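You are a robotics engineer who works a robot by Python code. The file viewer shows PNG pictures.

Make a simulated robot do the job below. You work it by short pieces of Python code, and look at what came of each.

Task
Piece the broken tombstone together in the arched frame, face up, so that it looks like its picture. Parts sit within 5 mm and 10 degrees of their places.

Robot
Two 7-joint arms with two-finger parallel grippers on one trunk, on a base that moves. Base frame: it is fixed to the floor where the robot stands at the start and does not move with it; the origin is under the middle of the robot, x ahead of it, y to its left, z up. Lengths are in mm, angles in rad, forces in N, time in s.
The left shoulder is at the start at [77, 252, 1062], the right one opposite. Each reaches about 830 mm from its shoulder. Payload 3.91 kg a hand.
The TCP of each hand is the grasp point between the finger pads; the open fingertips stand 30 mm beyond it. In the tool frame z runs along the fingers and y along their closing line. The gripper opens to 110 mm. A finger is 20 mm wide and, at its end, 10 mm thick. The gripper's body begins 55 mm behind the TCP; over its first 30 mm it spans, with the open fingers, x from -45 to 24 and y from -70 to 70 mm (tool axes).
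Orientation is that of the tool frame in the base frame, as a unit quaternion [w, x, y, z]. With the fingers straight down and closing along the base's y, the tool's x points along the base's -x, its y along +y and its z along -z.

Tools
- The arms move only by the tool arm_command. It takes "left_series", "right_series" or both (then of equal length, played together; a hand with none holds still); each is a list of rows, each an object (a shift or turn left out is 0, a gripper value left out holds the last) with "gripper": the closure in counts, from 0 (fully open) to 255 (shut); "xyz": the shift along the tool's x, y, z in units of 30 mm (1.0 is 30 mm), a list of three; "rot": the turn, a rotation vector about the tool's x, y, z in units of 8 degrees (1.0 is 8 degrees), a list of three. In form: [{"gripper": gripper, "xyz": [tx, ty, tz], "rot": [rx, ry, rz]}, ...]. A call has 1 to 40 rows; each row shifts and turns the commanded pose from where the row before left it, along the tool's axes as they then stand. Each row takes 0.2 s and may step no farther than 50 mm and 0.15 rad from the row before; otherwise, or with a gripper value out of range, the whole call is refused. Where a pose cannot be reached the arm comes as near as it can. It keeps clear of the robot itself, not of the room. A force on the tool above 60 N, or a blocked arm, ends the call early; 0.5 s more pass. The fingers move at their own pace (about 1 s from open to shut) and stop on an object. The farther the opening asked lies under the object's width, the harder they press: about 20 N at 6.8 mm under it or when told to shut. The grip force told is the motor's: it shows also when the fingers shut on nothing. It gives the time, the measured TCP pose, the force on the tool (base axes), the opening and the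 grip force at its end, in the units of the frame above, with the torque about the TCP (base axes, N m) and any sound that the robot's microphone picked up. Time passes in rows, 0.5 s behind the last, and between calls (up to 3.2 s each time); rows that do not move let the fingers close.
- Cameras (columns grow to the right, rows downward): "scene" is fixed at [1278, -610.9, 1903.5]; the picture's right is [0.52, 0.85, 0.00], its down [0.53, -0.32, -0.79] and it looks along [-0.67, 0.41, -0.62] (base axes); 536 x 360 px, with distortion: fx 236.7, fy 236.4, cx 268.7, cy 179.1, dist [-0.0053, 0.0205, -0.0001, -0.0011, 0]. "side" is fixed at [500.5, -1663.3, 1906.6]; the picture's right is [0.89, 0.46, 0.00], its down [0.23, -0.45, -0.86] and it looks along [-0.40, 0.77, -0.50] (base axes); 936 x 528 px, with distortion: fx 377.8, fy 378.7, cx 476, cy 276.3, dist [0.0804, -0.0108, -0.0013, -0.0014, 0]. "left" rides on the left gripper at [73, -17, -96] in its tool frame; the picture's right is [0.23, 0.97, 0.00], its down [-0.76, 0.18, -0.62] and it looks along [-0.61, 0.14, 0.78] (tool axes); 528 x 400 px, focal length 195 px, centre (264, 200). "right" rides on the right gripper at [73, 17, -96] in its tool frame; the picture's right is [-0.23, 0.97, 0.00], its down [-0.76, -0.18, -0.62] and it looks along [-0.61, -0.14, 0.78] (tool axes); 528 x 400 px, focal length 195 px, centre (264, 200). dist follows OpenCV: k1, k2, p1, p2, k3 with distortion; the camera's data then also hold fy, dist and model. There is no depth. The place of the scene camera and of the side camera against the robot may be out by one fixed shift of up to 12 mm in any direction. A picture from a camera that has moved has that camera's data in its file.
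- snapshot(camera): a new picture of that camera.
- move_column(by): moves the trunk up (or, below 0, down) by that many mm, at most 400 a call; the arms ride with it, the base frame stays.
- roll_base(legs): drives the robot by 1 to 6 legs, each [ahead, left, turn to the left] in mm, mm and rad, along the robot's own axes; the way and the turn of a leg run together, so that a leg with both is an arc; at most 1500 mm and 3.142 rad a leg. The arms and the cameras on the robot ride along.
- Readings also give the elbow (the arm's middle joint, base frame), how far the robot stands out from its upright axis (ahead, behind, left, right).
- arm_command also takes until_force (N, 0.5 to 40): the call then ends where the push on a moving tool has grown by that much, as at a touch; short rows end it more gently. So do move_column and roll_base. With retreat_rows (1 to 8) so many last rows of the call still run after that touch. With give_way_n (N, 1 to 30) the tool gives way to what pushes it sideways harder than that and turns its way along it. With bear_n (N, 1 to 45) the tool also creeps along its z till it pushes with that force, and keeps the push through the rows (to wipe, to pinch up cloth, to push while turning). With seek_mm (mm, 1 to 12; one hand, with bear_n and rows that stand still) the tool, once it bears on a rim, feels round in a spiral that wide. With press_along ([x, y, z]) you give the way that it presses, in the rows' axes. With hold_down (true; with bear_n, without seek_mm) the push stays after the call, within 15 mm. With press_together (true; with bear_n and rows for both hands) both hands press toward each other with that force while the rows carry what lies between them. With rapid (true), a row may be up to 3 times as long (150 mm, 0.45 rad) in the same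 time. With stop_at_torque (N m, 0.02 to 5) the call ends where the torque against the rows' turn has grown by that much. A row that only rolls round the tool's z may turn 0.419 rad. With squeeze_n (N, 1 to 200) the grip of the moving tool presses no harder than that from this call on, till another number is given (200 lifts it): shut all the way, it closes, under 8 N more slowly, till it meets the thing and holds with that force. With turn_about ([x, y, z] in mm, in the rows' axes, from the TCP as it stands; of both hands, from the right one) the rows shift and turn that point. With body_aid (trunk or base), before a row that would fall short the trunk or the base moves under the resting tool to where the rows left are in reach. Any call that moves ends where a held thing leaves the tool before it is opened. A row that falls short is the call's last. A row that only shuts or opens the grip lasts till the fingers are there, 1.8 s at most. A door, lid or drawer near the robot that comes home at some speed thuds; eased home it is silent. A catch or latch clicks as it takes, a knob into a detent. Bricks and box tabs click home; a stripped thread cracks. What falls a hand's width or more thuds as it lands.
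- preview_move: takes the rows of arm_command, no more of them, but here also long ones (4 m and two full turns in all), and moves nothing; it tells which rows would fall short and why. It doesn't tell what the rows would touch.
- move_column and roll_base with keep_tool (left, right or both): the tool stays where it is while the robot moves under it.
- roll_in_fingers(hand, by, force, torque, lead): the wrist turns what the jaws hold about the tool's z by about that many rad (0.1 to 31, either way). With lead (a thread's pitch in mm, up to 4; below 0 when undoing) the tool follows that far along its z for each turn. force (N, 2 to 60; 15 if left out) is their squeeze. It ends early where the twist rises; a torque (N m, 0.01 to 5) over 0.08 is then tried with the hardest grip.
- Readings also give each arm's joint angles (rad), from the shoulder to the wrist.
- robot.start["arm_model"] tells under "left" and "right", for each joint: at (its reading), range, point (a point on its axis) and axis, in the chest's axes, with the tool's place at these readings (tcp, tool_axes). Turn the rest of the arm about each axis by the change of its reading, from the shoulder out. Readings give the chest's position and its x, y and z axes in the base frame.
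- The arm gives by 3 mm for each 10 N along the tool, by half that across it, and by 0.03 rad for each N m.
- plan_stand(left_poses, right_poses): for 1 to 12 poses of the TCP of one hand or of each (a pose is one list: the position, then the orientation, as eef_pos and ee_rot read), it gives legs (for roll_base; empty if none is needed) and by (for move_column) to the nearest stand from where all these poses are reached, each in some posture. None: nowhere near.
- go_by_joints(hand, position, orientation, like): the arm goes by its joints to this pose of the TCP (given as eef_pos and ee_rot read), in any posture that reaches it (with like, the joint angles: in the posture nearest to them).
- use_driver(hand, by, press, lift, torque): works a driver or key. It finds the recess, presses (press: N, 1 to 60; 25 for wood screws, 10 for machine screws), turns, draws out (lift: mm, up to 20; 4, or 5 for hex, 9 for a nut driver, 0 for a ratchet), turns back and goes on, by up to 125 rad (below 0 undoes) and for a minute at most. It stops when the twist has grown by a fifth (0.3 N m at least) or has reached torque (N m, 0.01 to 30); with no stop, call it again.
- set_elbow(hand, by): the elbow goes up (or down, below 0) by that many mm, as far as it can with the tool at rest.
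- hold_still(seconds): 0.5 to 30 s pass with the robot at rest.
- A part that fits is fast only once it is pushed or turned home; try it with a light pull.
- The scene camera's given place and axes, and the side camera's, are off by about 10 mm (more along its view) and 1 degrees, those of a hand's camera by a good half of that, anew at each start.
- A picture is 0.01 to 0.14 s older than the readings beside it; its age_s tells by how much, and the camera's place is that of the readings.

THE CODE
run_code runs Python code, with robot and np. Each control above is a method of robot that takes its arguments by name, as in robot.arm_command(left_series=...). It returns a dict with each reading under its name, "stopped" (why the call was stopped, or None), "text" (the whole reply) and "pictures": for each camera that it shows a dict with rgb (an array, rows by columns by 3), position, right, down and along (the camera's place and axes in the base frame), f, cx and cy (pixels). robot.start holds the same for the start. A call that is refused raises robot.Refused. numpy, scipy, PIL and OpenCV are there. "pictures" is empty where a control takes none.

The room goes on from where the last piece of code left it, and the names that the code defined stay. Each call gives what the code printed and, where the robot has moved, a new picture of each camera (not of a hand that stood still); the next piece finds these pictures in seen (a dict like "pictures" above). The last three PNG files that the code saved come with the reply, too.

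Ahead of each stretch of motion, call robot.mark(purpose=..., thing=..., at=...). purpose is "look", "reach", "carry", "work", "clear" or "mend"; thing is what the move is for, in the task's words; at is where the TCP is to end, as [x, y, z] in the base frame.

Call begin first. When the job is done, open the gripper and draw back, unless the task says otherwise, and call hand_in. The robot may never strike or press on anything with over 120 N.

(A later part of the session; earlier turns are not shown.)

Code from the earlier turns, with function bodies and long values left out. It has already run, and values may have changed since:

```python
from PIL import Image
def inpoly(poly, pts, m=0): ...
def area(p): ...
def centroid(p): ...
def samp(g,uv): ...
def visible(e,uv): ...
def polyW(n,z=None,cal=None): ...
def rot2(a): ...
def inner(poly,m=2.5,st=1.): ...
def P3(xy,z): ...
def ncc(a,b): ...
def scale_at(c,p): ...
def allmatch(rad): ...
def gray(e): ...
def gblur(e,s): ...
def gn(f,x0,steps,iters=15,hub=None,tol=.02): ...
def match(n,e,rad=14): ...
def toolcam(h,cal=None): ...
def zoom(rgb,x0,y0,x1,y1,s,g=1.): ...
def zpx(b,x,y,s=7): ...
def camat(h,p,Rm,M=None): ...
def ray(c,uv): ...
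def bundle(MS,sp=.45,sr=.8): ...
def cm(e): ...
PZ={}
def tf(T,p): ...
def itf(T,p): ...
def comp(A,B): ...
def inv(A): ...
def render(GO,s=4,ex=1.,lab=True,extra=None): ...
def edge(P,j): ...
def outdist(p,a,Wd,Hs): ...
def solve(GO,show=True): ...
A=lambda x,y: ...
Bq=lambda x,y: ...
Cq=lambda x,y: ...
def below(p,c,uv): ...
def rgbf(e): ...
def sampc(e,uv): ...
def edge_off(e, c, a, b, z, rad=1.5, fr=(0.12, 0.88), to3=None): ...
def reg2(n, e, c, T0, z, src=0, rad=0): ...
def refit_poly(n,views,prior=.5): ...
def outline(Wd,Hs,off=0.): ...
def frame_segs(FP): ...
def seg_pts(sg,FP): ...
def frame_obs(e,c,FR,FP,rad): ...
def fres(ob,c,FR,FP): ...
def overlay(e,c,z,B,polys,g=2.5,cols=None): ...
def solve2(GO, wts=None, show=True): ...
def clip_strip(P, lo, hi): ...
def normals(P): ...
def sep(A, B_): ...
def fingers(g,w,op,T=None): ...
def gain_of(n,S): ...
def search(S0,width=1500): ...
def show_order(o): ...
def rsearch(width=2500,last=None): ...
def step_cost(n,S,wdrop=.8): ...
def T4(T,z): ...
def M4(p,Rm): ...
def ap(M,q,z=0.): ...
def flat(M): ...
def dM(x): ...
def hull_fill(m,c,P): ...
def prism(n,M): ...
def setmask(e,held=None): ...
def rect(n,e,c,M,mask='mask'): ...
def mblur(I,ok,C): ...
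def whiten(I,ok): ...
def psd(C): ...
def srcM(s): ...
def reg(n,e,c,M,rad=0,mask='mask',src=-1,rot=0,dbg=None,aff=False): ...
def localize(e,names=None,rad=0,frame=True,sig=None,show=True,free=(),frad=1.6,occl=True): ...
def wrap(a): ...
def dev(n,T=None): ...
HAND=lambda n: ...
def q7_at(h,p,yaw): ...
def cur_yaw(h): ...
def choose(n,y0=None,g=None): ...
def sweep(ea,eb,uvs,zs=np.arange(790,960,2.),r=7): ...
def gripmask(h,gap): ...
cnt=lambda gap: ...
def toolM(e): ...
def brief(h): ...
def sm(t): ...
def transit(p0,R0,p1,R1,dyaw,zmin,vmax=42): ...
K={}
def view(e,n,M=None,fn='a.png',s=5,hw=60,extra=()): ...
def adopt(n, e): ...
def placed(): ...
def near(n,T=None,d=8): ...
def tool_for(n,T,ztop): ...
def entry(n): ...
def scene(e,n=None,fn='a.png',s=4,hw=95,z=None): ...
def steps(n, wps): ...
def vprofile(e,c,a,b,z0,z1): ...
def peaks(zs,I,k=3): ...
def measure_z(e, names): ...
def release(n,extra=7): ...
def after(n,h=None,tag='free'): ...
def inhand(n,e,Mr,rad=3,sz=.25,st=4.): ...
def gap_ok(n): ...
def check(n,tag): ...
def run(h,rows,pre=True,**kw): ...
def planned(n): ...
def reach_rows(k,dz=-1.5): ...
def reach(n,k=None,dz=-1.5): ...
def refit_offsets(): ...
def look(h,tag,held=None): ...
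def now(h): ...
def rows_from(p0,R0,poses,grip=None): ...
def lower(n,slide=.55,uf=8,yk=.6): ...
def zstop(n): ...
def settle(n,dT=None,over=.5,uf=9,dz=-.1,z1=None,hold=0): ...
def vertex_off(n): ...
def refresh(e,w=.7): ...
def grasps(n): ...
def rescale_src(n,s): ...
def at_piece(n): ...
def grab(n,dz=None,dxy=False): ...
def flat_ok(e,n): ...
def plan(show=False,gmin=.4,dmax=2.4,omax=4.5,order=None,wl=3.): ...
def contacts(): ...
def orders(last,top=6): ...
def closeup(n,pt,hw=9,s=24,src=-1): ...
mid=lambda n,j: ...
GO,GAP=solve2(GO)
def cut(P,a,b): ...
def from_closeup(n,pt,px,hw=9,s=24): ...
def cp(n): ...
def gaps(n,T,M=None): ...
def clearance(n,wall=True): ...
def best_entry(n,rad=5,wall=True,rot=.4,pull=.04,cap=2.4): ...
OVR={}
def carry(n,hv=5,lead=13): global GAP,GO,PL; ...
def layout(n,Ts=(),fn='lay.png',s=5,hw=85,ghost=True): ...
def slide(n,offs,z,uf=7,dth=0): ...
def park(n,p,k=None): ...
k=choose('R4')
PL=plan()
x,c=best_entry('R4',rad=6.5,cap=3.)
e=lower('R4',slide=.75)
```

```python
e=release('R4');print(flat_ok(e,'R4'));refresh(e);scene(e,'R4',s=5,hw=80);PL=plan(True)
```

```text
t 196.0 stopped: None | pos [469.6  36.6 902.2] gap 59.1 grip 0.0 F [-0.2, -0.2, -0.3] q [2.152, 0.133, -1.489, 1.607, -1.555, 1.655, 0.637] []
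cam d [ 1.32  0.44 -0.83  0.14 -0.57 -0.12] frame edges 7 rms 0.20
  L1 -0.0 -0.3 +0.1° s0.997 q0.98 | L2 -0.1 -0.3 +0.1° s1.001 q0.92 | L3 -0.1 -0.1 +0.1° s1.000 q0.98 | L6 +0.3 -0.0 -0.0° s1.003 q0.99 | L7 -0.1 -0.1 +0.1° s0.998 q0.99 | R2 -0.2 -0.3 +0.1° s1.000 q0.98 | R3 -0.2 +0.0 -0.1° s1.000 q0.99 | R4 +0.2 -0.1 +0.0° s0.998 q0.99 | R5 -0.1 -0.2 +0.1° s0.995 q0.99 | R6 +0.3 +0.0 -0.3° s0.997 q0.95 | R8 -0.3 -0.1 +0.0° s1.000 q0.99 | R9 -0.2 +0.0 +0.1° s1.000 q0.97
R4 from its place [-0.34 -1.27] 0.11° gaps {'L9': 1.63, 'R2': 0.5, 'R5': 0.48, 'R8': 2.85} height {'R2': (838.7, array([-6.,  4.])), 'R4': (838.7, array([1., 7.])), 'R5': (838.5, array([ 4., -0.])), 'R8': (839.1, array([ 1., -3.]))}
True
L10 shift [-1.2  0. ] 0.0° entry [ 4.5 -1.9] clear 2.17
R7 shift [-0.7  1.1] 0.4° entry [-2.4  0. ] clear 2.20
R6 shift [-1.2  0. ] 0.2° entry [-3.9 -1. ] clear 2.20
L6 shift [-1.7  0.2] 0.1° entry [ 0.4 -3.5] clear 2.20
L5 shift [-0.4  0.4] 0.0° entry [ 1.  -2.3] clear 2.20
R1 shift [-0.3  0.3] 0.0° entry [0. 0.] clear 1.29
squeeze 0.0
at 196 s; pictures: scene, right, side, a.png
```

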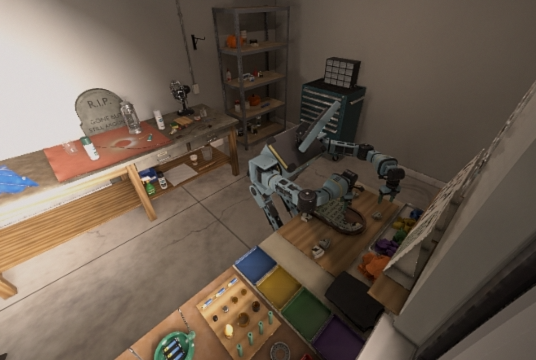

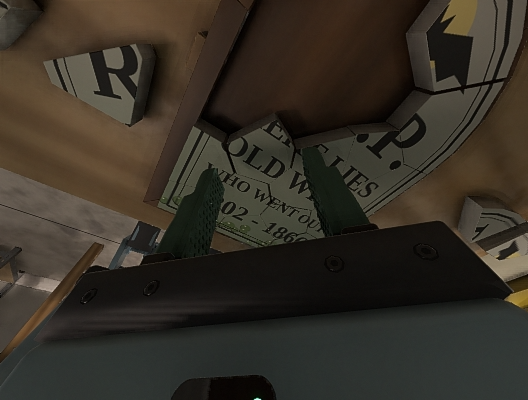

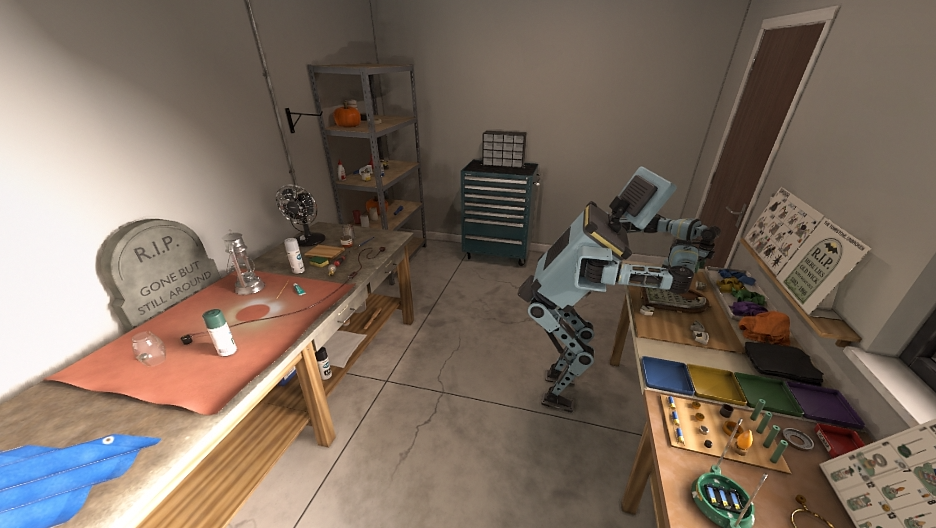

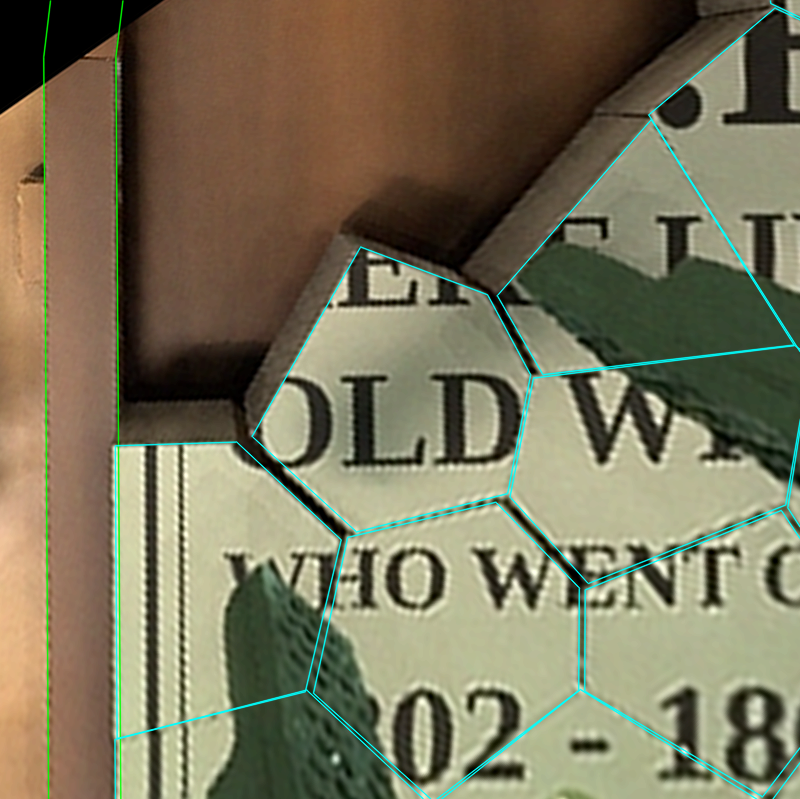

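```python
k=planned('R7');print({a:b for a,b in k.items() if a!='g'},k['g'])
e=reach('R7',k,dz=-.2);view(e,'R7',fn='b.png')
k=choose('L10');print({a:b for a,b in k.items() if a!='g'},k['g'])
e=reach('L10',k,dz=0);view(e,'L10')
```

```text
{'n': 'R7', 'h': 'right', 'drop': False, 'p': array([ 550.57554614, -313.19874817,  854.05276722]), 'yaw': np.float64(-1.5068139596299919), 'dl': np.float64(0.6859541505012299), 'q7': (np.float64(-0.9), np.float64(-1.3)), 'ok': True, 'pb': array([594.18341514,  34.02062942])} {'j': 0, 's': np.float64(-8.0), 'typ': 'B4', 'pen': np.float64(0.4568519926724741), 'w': np.float64(54.403095504834226), 'g': array([-0.08312431,  8.01107719, -1.50681396]), 'pick': set(), 'fr': np.False_, 'block': {'R1'}}
R7 yaw -1.51 -> -0.82 B4 0 -8.0 seat
t 199.4 stopped: None | pos [ 547.9 -314.5  854.4] gap 68.3 grip 0.0 F [-0.5, 0.5, -0.2] q [2.049, 0.925, -1.491, 1.662, -1.621, 1.581, -0.897] []
cam d [-0.04 -0.25 -0.34 -0.08 -0.    0.03] frame edges 0 rms 0.00
  R6 +0.0 +0.1 -0.3° s1.009 q0.99 | R7 -0.3 +0.1 -0.0° s1.000 q0.99
grip point in tool axes [ 1.43  1.08 -0.57] turn -0.2° tilt [-0.5  5.3] tool [ 549.3 -314.7  853.5] aim [ 550.6 -313.2  854.1]
contacts along the pads [[18.6], [19.4, -20.1]]
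{'n': 'L10', 'h': 'left', 'drop': True, 'p': array([642.2821784 , 152.03126217, 854.05276722]), 'yaw': np.float64(-0.5605165025677135), 'dl': np.float64(-1.42948381006857), 'q7': (np.float64(0.2), np.float64(-0.64)), 'ok': True, 'pb': array([485.73669856,  76.2544493 ])} {'j': 4, 's': np.float64(3.0), 'typ': 'A', 'pen': 0.0, 'w': np.float64(56.657985935260186), 'g': array([-5.4333787 , -3.01334657,  2.58107615]), 'pick': set(), 'fr': np.False_, 'block': {'R8', 'L6'}}
L10 yaw -0.56 -> -1.99 A 4 3.0 drop
t 201.1 stopped: None | pos [637.4 152.3 853.3] gap 71.0 grip 0.0 F [-0.3, -0.2, -0.6] q [2.051, 0.361, -1.464, 1.131, 1.47, -1.606, 0.202] []
cam d [ 1.19  0.12 -0.28  0.29 -0.    0.24] frame edges 8 rms 0.19
  L10 +0.4 +0.2 +0.0° s0.999 q0.99 | R9 +0.1 -0.0 +0.1° s1.007 q0.96
grip point in tool axes [-2.57  1.8  -0.53] turn -0.0° tilt [-1.6 -0.5] tool [639.6 152.1 853.5] aim [642.3 152.  854.1]
contacts along the pads [[25.0, -27.6], [-0.2]]
at 201 s; pictures: scene, right, left, side, b.png, a.png
```

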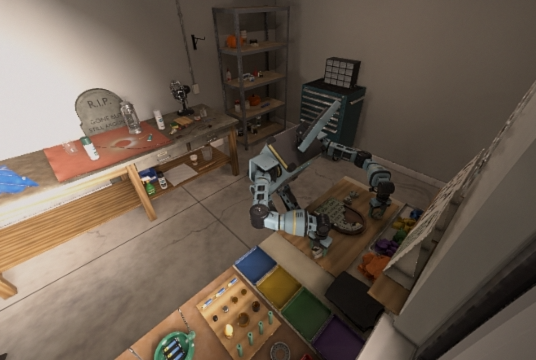

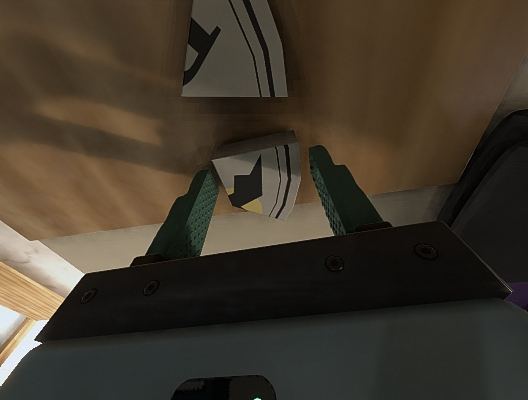

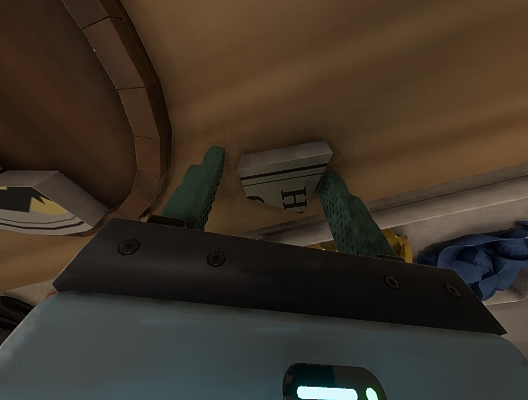

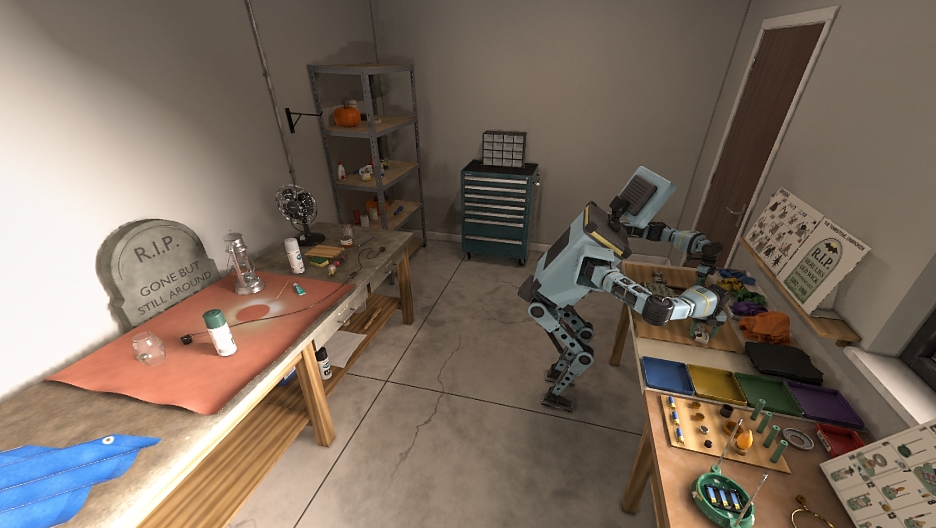

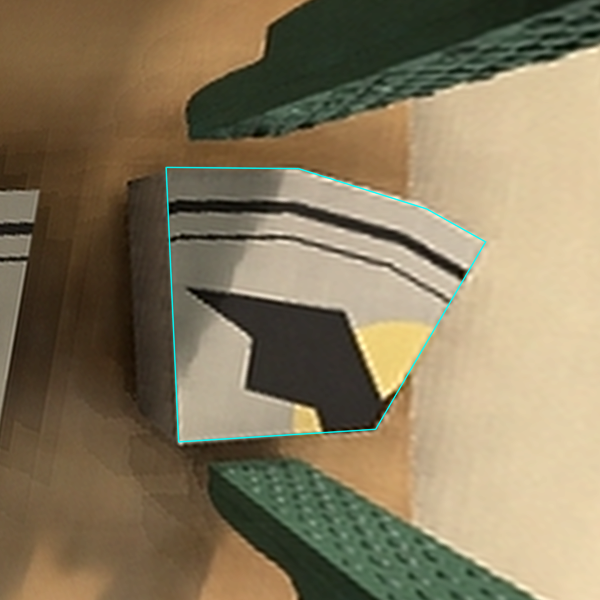

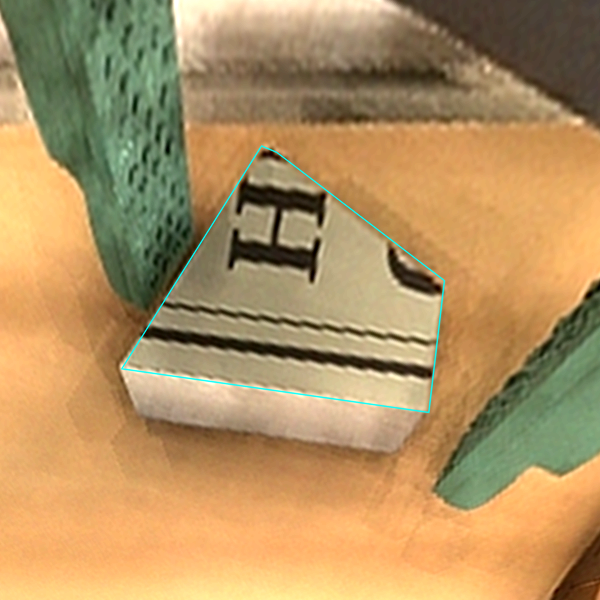

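```python
e=grab('L10',dz=-1.2);print(gap_ok('L10'))
GO,GAP=solve2(GO);PL=plan(True);x,c=best_entry('L10',rad=8,cap=2.6);print('best entry',x.round(2),c,'plan',PL['L10']['off'],gaps('L10',entry('L10')),gaps('L10',PL['L10']['T']))
layout('L10',[PL['L10']['T']+x])
P=PZ['L10']['poly'];print(np.round(np.linalg.norm(np.roll(P,-1,0)-P,axis=1),1))
j=int(np.argmin(np.linalg.norm(np.roll(P,-1,0)-P,axis=1)));Image.fromarray(closeup('L10',mid('L10',j))).save('c.png')
```

```text
outline moved by [0.4 0.4 0.3 0.7 0.1]
t 202.3 stopped: None | pos [638.9 151.3 854.8] gap 55.4 grip 19.9 F [0.5, -1.1, 0.8] q [2.054, 0.36, -1.466, 1.131, 1.463, -1.607, 0.204] []
cam d [ 0.37  0.1  -0.31  0.22 -0.02  0.18] frame edges 0 rms 0.00
  R9 -0.1 -0.0 -0.0° s1.010 q0.96
in hand: shift [-1.45 -1.12 -0.21] tilt mrad [-7.1  2.2] turn 0.66° q 0.99 res 0.07
piece top at [647.39 154.68 831.08] tilt [-4.4  0.7] width 56.7 depth 6.1
True
gap 1.04 rms 0.19
L10 shift [-1.1  0. ] 0.0° entry [ 4.2 -1.8] clear 2.20
R7 shift [-0.6  1. ] 0.3° entry [-2.4  0. ] clear 2.20
R6 shift [-1.  0.] 0.2° entry [-3.9 -1. ] clear 2.20
L6 shift [-1.7  0.2] 0.1° entry [ 0.5 -3.2] clear 2.20
L5 shift [-0.4  0.4] 0.0° entry [ 1.  -2.3] clear 2.20
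R1 shift [-0.3  0.2] -0.0° entry [0. 0.] clear 1.30
squeeze 0.0
best entry [ 6.41 -2.38 -0.  ] 2.60206175752144 plan [ 4.23783271 -1.81133462] {'R4': 2.02, 'R8': 5.39, 'arch': 3.71, 'wallL': 2.02} {'R4': 1.49, 'R8': 1.2, 'arch': 2.44, 'wallL': 0.18}
[61.9 26.1 42.8  2.4 52.3]
at 202 s; pictures: scene, left, side, lay.png, c.png
```

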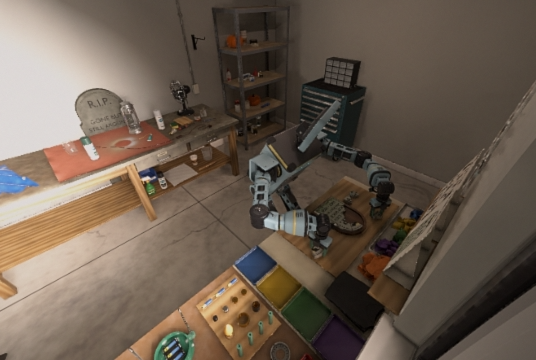

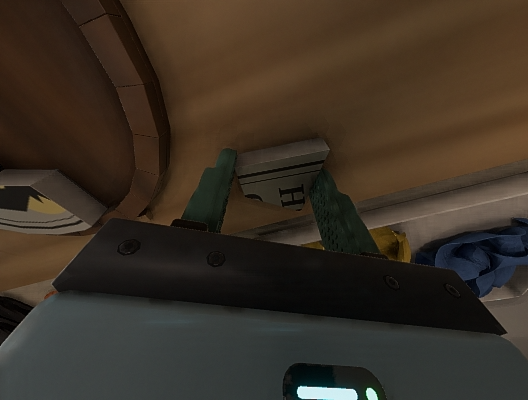

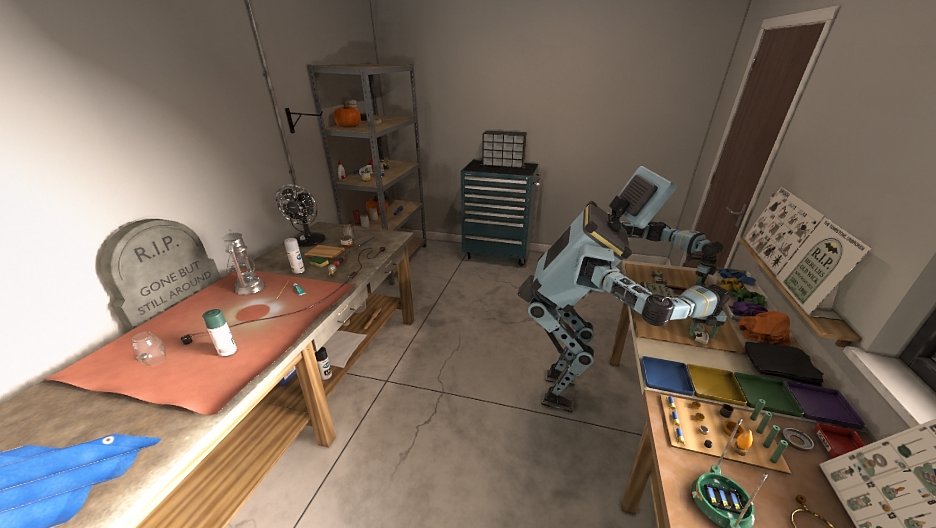

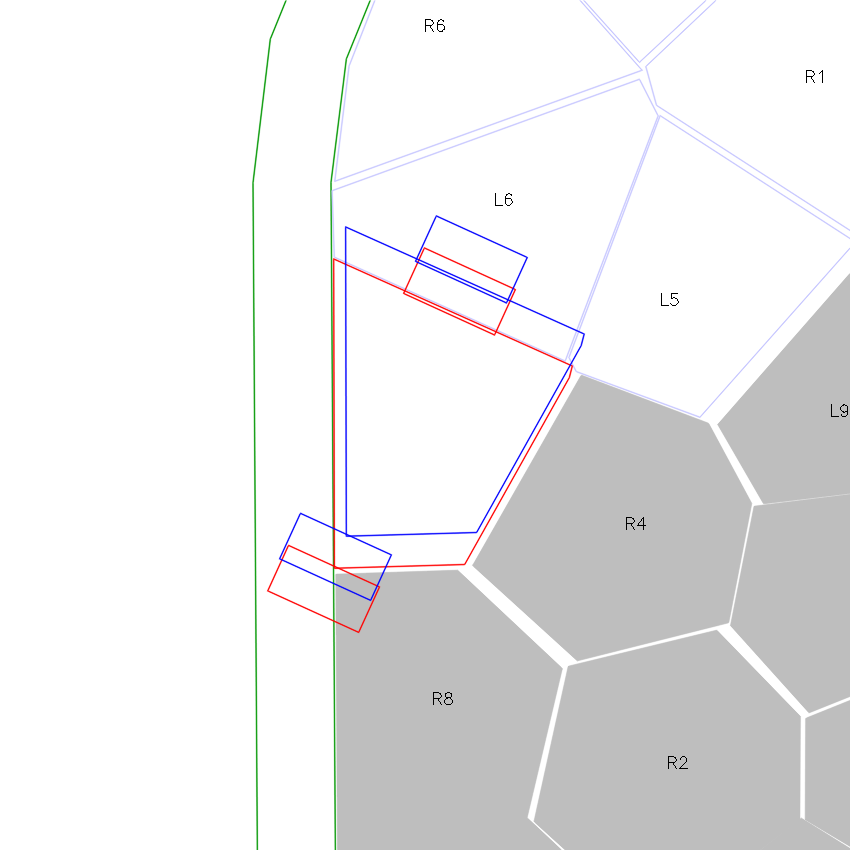

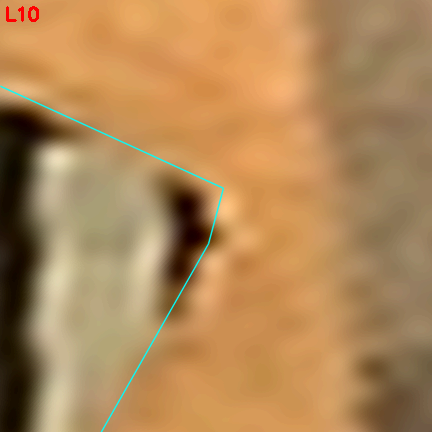

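```python
OVR['L10']={'off':[6.4,-2.4]}
e=carry('L10',hv=5.5);scene(e,'L10');print(gaps('L10',entry('L10')),gaps('L10',PL['L10']['T']))
```

```text
t 206.4 stopped: None | pos [491.5  74.  890.9] gap 55.4 grip 20.2 F [0.1, 0.4, 0.6] q [2.086, 0.433, -1.449, 1.768, 1.543, -1.672, -0.668] []
in hand: shift [ 0.03  0.01 -0.06] tilt mrad [-6.6 -1. ] turn -0.11° q 0.99 res 0.05
cam d [ 1.09 -0.86  0.23 -0.   -0.68  0.09] frame edges 20 rms 0.36
  L6 +0.3 +0.1 +0.1° s1.003 q0.99 | L9 +0.1 -0.1 +0.5° s0.997 q0.98 | R4 +0.1 +0.1 -0.2° s1.004 q0.98 | R9 +0.1 -0.0 -0.0° s1.008 q0.97 | R10 -0.3 -0.2 -0.0° s0.998 q0.98
piece: off goal [ 8.24 -2.67] 0.04° entry [ 6.4 -2.4] clear 2.2 bottom over floor 28.57 tilt [8.9 8.7] gaps {'R4': 3.25, 'arch': 4.05, 'wallL': 2.92}
{'R4': 2.58, 'arch': 4.03, 'wallL': 2.62} {'R4': 1.49, 'R8': 1.2, 'arch': 2.44, 'wallL': 0.18}
at 206 s; pictures: scene, left, side, a.png
```

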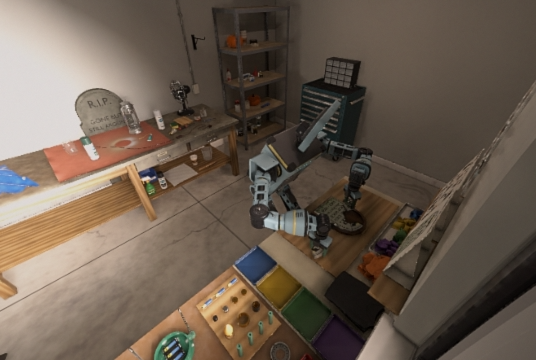

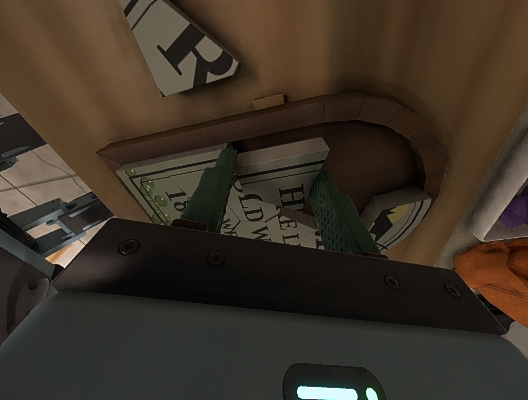

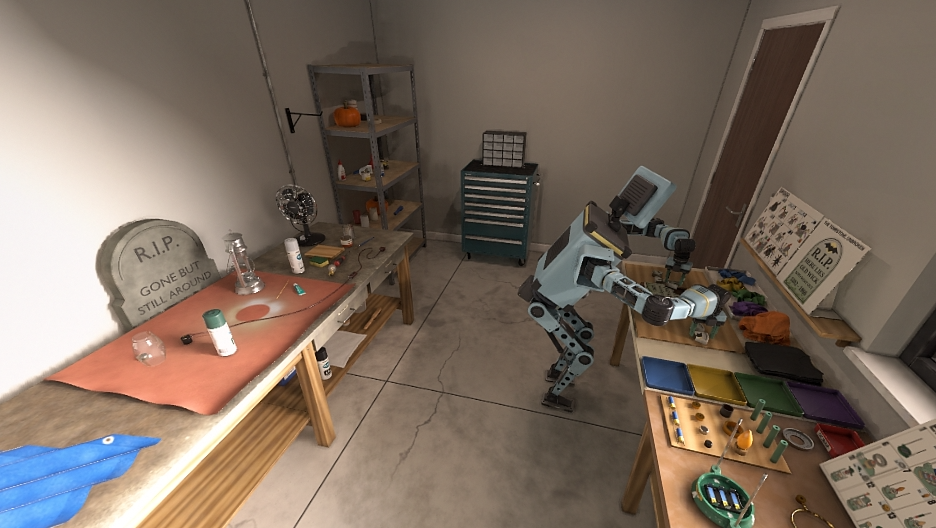

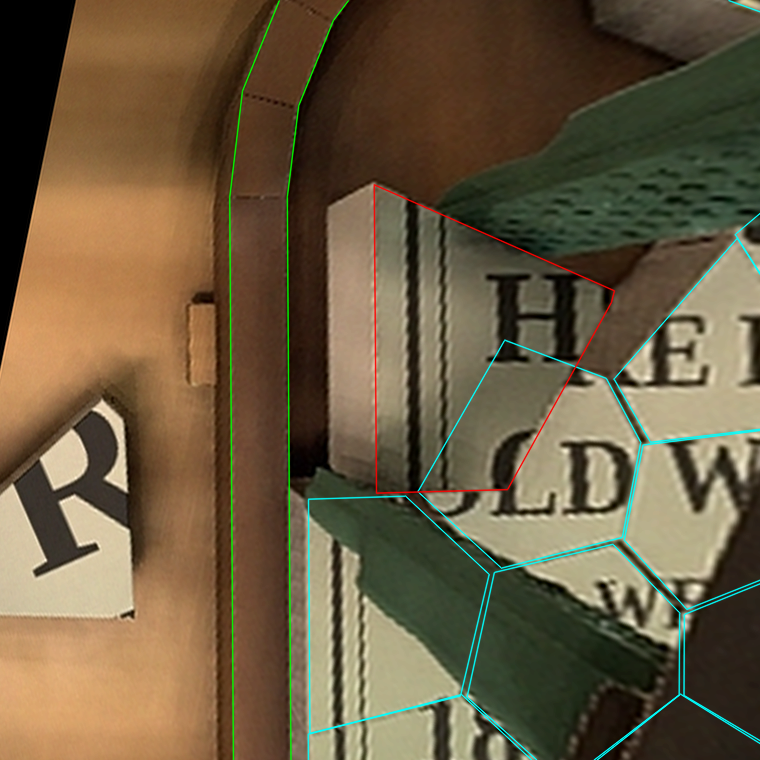

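```python
PL['L10']['T']=PL['L10']['T']+[-.6,-.1,0];PL['L10']['off']=np.array([7.4,-2.3])
e=lower('L10',slide=.75);scene(e,'L10',s=6,hw=65)
```

```text
t 208.1 stopped: None | pos [484.2  76.  871.9] gap 55.4 grip 20.0 F [-1.0, 0.0, -0.3] q [2.056, 0.443, -1.47, 1.81, 1.503, -1.653, -0.648] []
aimed at [ 1.85 -0.58] 10.1
in hand: shift [ 0.08  0.   -0.14] tilt mrad [-7.8 -2.2] turn -0.14° q 0.99 res 0.04
cam d [ 0.61 -0.96  0.33  0.2  -0.08  1.94] frame edges 17 rms 0.34
  L6 +0.4 +0.2 +0.0° s1.004 q0.99 | R4 +0.0 +0.1 -0.1° s1.000 q0.98 | R9 +0.3 -0.3 -0.1° s1.007 q0.96 | R10 -0.2 -0.0 +0.0° s0.995 q0.98
piece: off goal [ 1.25 -0.8 ] -0.50° entry [ 7.4 -2.3] clear 2.2 bottom over floor 9.79 tilt [-1.9  0.2] gaps {'R4': 1.2, 'R8': 1.78, 'arch': 3.52, 'wallL': 0.84}
at 208 s; pictures: scene, left, side, a.png
```

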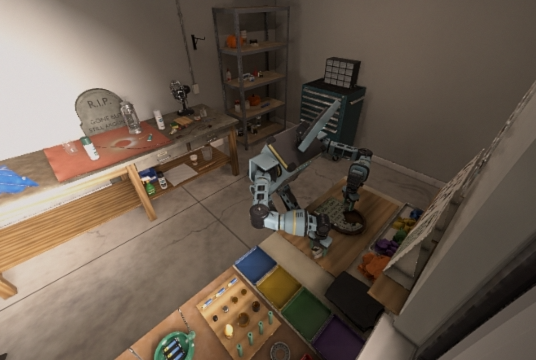

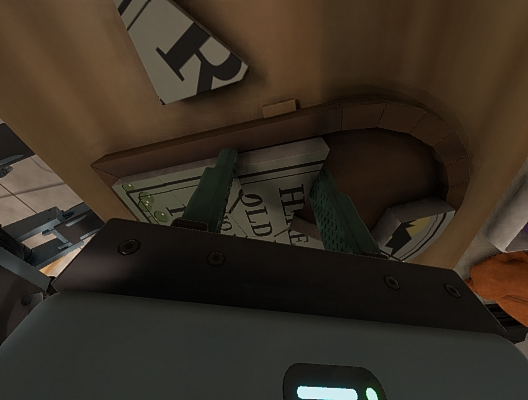

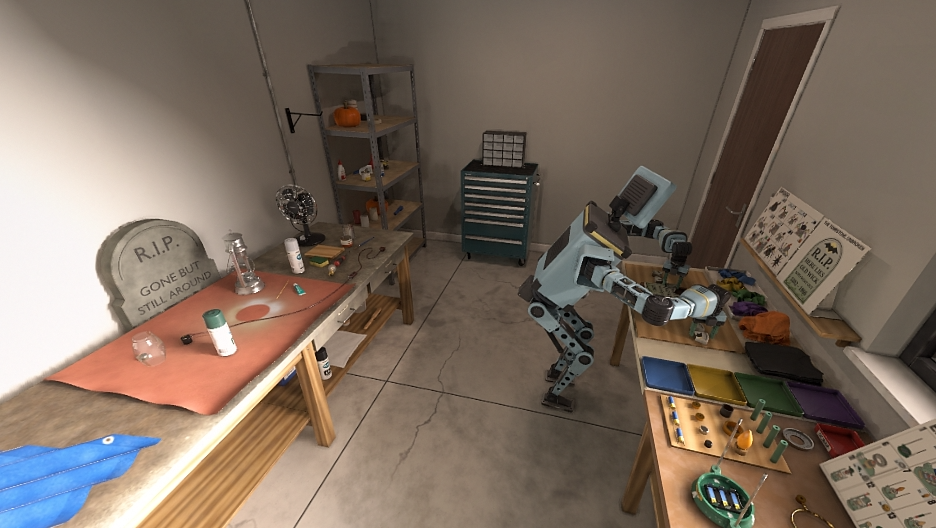

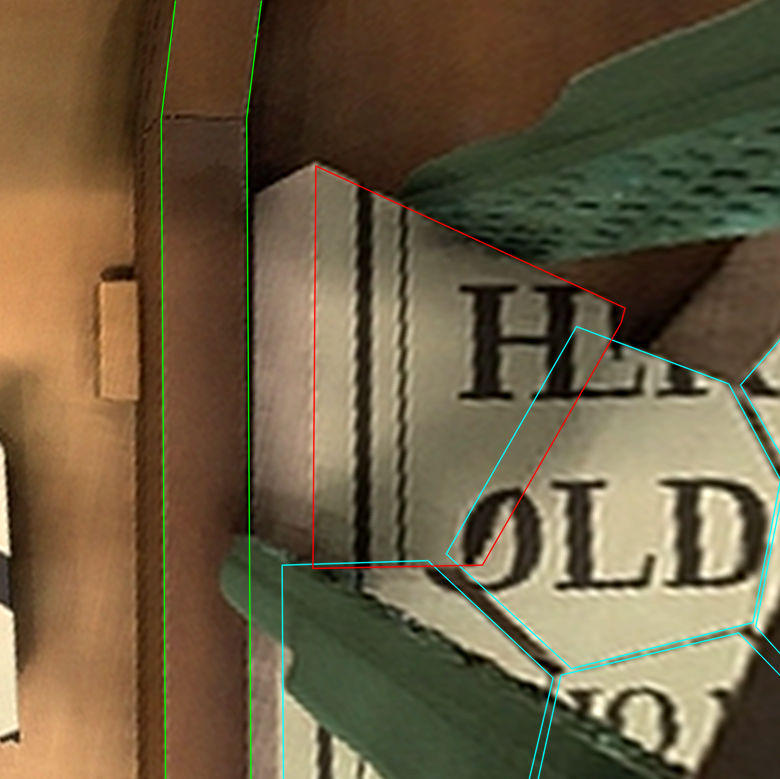

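```python
e=settle('L10',dT=[-1.15,.75,np.radians(.4)],over=.2,z1=0);scene(e,'L10',s=6,hw=65)
```

```text
t 208.9 stopped: None | pos [482.9  77.2 873.1] gap 55.4 grip 20.0 F [0.4, -0.5, -0.6] q [2.056, 0.447, -1.468, 1.815, 1.503, -1.655, -0.637] []
asked [-1.32  0.86] 0.40° 0 torque [0.0, 0.03, 0.01]
in hand: shift [ 0.12  0.   -0.2 ] tilt mrad [-8.4 -2.2] turn -0.16° q 0.98 res 0.04
cam d [ 0.68 -1.24 -0.18  0.3  -0.07  1.15] frame edges 17 rms 0.33
  L6 +0.3 +0.2 +0.0° s1.004 q0.99 | R4 -0.0 +0.1 -0.0° s1.002 q0.98 | R9 +0.3 -0.4 -0.1° s1.008 q0.96 | R10 -0.3 -0.1 +0.0° s0.995 q0.98
piece: off goal [ 0.11 -0.07] -0.02° entry [ 7.4 -2.3] clear 2.2 bottom over floor 10.52 tilt [-0.7  0.2] gaps {'R4': 1.11, 'R8': 0.7, 'arch': 2.67, 'wallL': 0.33}
at 209 s; pictures: scene, side, a.png
```

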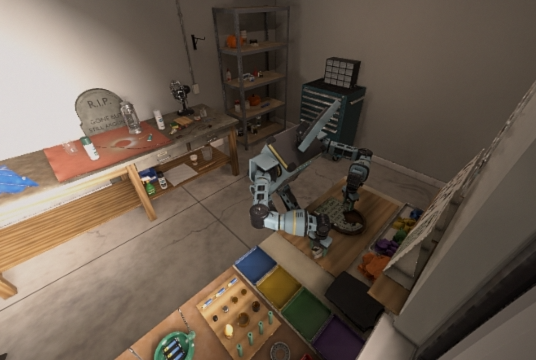

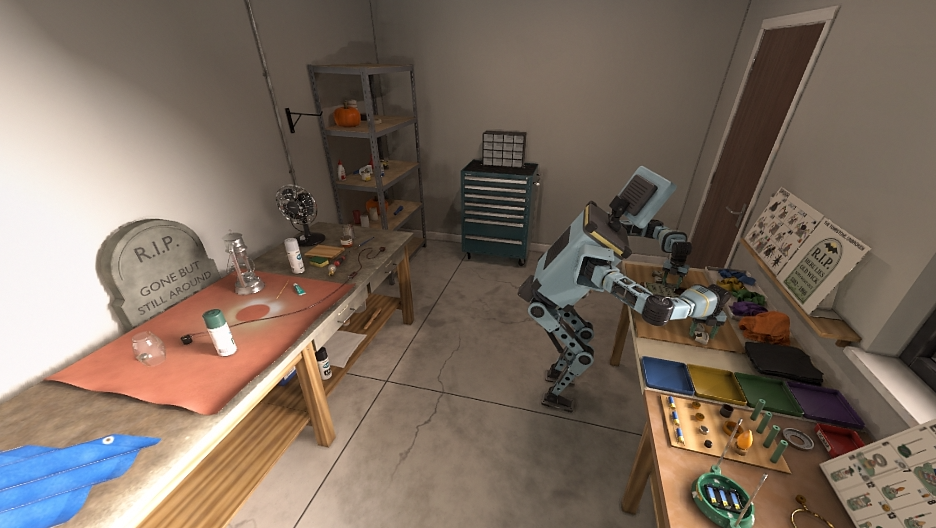

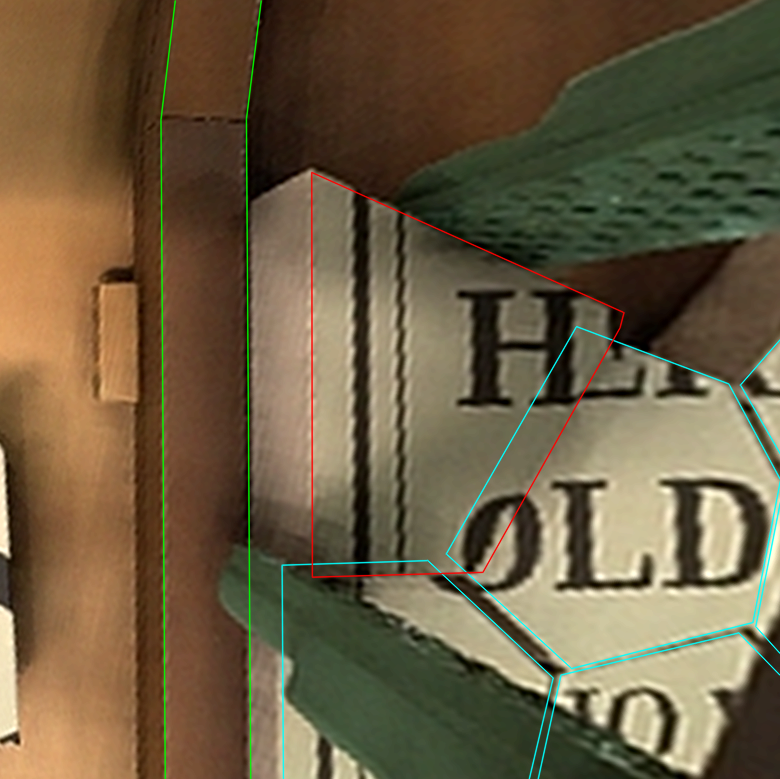

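```python
e=release('L10');print(flat_ok(e,'L10'));scene(e,'L10',s=5,hw=80);PL=plan(True)
for n in('R7','R6','L6','L5','R1'):
    kk=K['R7'] if n=='R7' else planned(n);print(n,{a:b for a,b in kk.items() if a in('yaw','dl','drop','q7','pb','p')},kk['g'])
```

```text
t 210.4 stopped: None | pos [482.5  75.4 901.5] gap 62.6 grip 0.1 F [-0.1, 0.4, 0.8] q [2.112, 0.442, -1.454, 1.81, 1.562, -1.681, -0.632] []
cam d [ 1.07 -1.71  0.71 -0.03  0.19  1.69] frame edges 18 rms 0.33
  L6 +0.2 +0.2 +0.1° s1.004 q0.99 | L9 -0.1 -0.1 +0.2° s1.000 q0.99 | L10 +0.5 +0.5 +0.2° s1.001 q0.99 | R2 -0.1 +0.2 -0.3° s1.000 q0.97 | R4 -0.1 +0.1 +0.0° s0.999 q0.99 | R5 +0.0 +0.2 +0.1° s0.992 q0.98 | R9 +0.2 -0.3 -0.1° s1.009 q0.96 | R10 -0.2 -0.0 +0.0° s0.993 q0.98
L10 from its place [-1.17  0.37] 0.25° gaps {'R4': 1.71, 'R8': 1.17, 'arch': 1.97, 'wallL': -0.1} height {'L10': (838.8, array([-0., -9.])), 'R4': (839.3, array([7., 4.]))}
True
R7 shift [-0.4  0.7] 0.3° entry [-2.6  0.2] clear 2.20
R6 shift [-0.5  0. ] 0.2° entry [-4.  -1.1] clear 2.20
L6 shift [-1.8  0.2] 0.1° entry [ 0.8 -2.4] clear 2.20
L5 shift [-0.5  0.4] 0.0° entry [ 1.  -2.3] clear 2.20
R1 shift [0. 0.] -0.0° entry [-0.3  0.2] clear 1.30
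squeeze 0.0
R7 {'drop': False, 'p': array([ 550.57554614, -313.19874817,  854.05276722]), 'yaw': np.float64(-1.5068139596299919), 'dl': np.float64(0.6859541505012299), 'q7': (np.float64(-0.9), np.float64(-1.3)), 'pb': array([594.18341514,  34.02062942])} {'j': 0, 's': np.float64(-8.0), 'typ': 'B4', 'pen': np.float64(0.4568519926724741), 'w': np.float64(54.403095504834226), 'g': array([-0.08312431,  8.01107719, -1.50681396]), 'pick': set(), 'fr': np.False_, 'block': {'R1'}}
R6 {'drop': True, 'p': array([ 545.87800726, -233.89273025,  854.05276722]), 'yaw': np.float64(-3.316661305794477), 'dl': np.float64(0.900667466365694), 'q7': (np.float64(1.1), np.float64(0.43)), 'pb': array([557.8154475 ,  65.96206517])} {'j': 0, 's': np.float64(-6.0), 'typ': 'A', 'pen': 0.0, 'w': np.float64(60.72395171385091), 'g': array([-4.39721969,  9.58798071, -0.17506865]), 'pick': set(), 'fr': np.False_, 'block': {'R7', 'L6', 'L10'}}
L6 {'drop': True, 'p': array([444.17924759, 147.24015792, 854.05276722]), 'yaw': np.float64(-0.8152719121369802), 'dl': np.float64(-0.40776824070362716), 'q7': (np.float64(0.55), np.float64(0.03)), 'pb': array([525.37943165,  49.938912  ])} {'j': 4, 's': np.float64(-3.0), 'typ': 'A', 'pen': 0.0, 'w': np.float64(47.91937325612464), 'g': array([-3.03869919, -6.9837369 ,  2.32632074]), 'pick': set(), 'fr': np.False_, 'block': {'R6', 'R4', 'L5', 'L10'}}
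L5 {'drop': True, 'p': array([446.40075367, 241.02407654, 854.05276722]), 'yaw': np.float64(-1.9257064823869197), 'dl': np.float64(-0.21936289539549403), 'q7': (np.float64(-0.78), np.float64(-0.86)), 'pb': array([520.83877835,  25.42572158])} {'j': 3, 's': np.float64(8.0), 'typ': 'A', 'pen': np.float64(0.22382398409942483), 'w': np.float64(52.09695612610068), 'g': array([-0.52457119,  8.72612367,  1.21588617]), 'pick': set(), 'fr': np.False_, 'block': {'R4', 'L6', 'R1', 'L10'}}
R1 {'drop': True, 'p': array([ 353.77131738, -166.8821023 ,  854.05276722]), 'yaw': np.float64(-0.9221163759662088), 'dl': np.float64(1.004490989503532), 'q7': (np.float64(-0.64), np.float64(-2.07)), 'pb': array([562.04740431,  -5.86777492])} {'j': 2, 's': np.float64(3.0), 'typ': 'A', 'pen': 0.0, 'w': np.float64(65.9568352993553), 'g': array([ 4.40079056, -0.42832987, -0.92211638]), 'pick': set(), 'fr': np.False_, 'block': {'R6', 'L6', 'R3', 'L5', 'R7', 'R9'}}
at 210 s; pictures: scene, left, side, a.png
```

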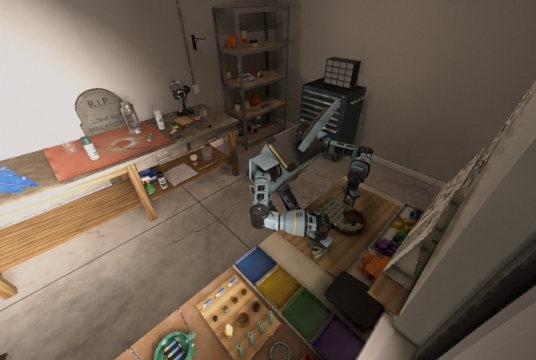

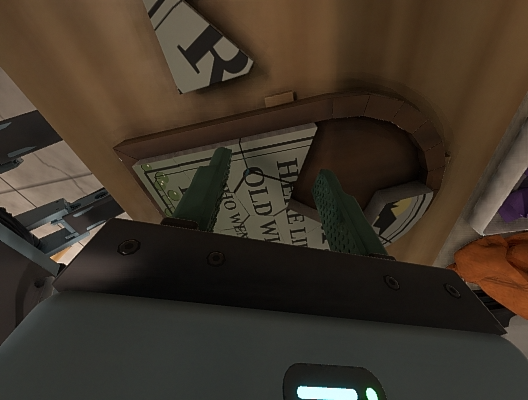

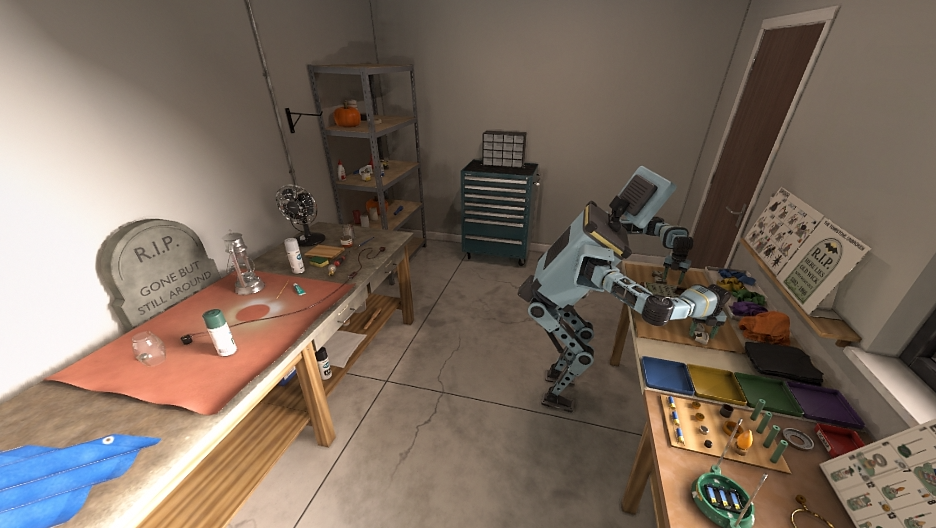

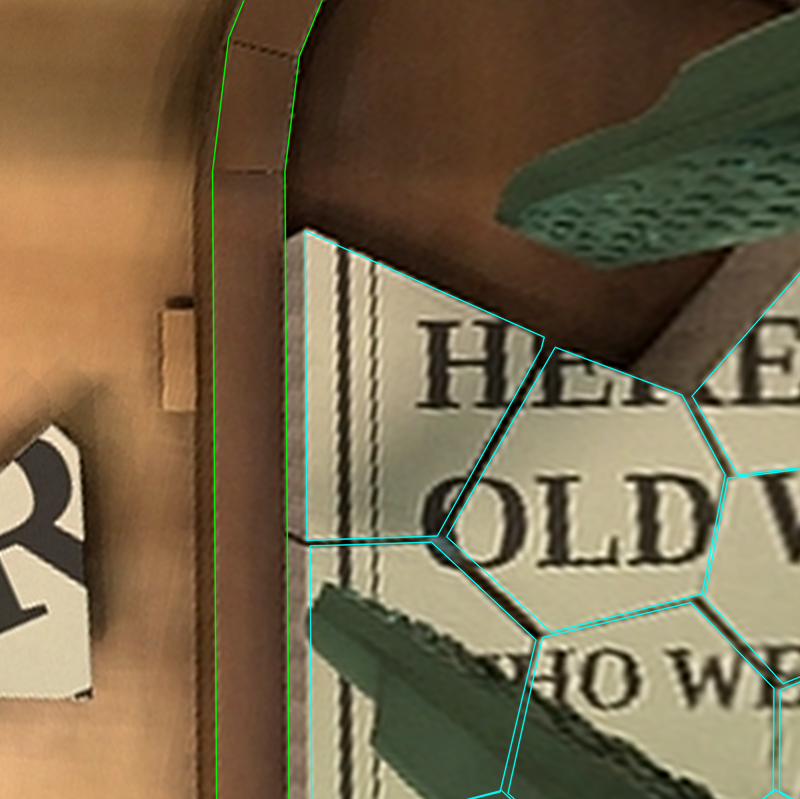

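```python
KL6=park('L6',[440,285,900])
e=look('left','park2');localize(e)
e=at_piece('R7');e=grab('R7');print(gap_ok('R7'))
GO,GAP=solve2(GO);PL=plan(True);x,c=best_entry('R7',rad=6,cap=2.6);print('best entry',x.round(2),c,'plan',PL['R7']['off'],gaps('R7',entry('R7')),gaps('R7',PL['R7']['T']))
layout('R7',[PL['R7']['T']+x])
```

```text
t 213.3 stopped: None | pos [439.4 287.1 901.7] gap 62.6 grip 0.1 F [0.4, 0.2, 0.0] q [2.072, 1.084, -1.405, 2.117, 1.602, -1.679, 0.22] []
cam d [ 0.38 -0.63  0.07  0.06 -0.16  0.15] frame edges 4 rms 0.39
  L2 +0.2 +0.0 -0.0° s1.001 q0.95 | L5 -0.1 +0.3 -0.1° s1.001 q0.99 | R10 -0.1 -0.1 -0.0° s0.995 q0.95
cam d [ 0.18 -0.15  0.08 -0.07 -0.03 -0.02] frame edges 0 rms 0.00
  R6 -0.0 +0.0 -0.3° s1.003 q0.99 | R7 -0.1 +0.3 +0.1° s0.996 q0.99
cam d [ 0.06 -0.03 -0.13 -0.07 -0.02  0.01] frame edges 0 rms 0.00
  R6 -0.0 +0.0 -0.3° s1.006 q0.99 | R7 -0.1 +0.1 +0.1° s0.998 q0.99
grip point in tool axes [ 1.8   0.71 -0.4 ] turn -0.3° tilt [0.  5.5] tool [ 549.6 -314.9  853.6] aim [ 550.6 -313.2  854.1]
contacts along the pads [[19.0], [19.7, -19.8]]
outline moved by [0.  0.2 0.2 1.6 0.7 0. ]
t 214.2 stopped: None | pos [ 547.7 -314.6  854.1] gap 53.4 grip 20.3 F [-0.5, 0.2, 0.5] q [2.04, 0.923, -1.494, 1.658, -1.625, 1.574, -0.899] ['left_mean force: [0.03, 0.04, 0.05]', 'right_mean force: [-0.1, 0.1, -0.15]']
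cam d [-0.03 -0.24 -0.36 -0.08  0.    0.03] frame edges 0 rms 0.00
  R6 +0.0 +0.1 -0.3° s1.009 q0.99
in hand: shift [-0.09 -0.33  0.7 ] tilt mrad [ 0.3 -4.8] turn 0.21° q 0.99 res 0.05
piece top at [ 549.78 -321.22  831.3 ] tilt [-3.7  0.3] width 54.4 depth 8.1
True
gap 1.04 rms 0.19
R7 shift [-0.3  0.7] 0.5° entry [-2.6  0.2] clear 2.20
R6 shift [-0.5  0. ] 0.2° entry [-4.  -1.1] clear 2.20
L6 shift [-1.8  0.2] 0.1° entry [ 0.9 -2.5] clear 2.20
L5 shift [-0.5  0.3] 0.0° entry [ 1.  -2.3] clear 2.20
R1 shift [0. 0.] -0.0° entry [-0.3  0.3] clear 1.30
squeeze 0.0
best entry [-5.15  0.29  0.  ] 2.6068832455436564 plan [-2.57904073  0.1886022 ] {'R9': 2.12, 'arch': 1.14} {'R9': 1.54, 'arch': -0.27}
at 214 s; pictures: scene, right, left, side, lay.png
```

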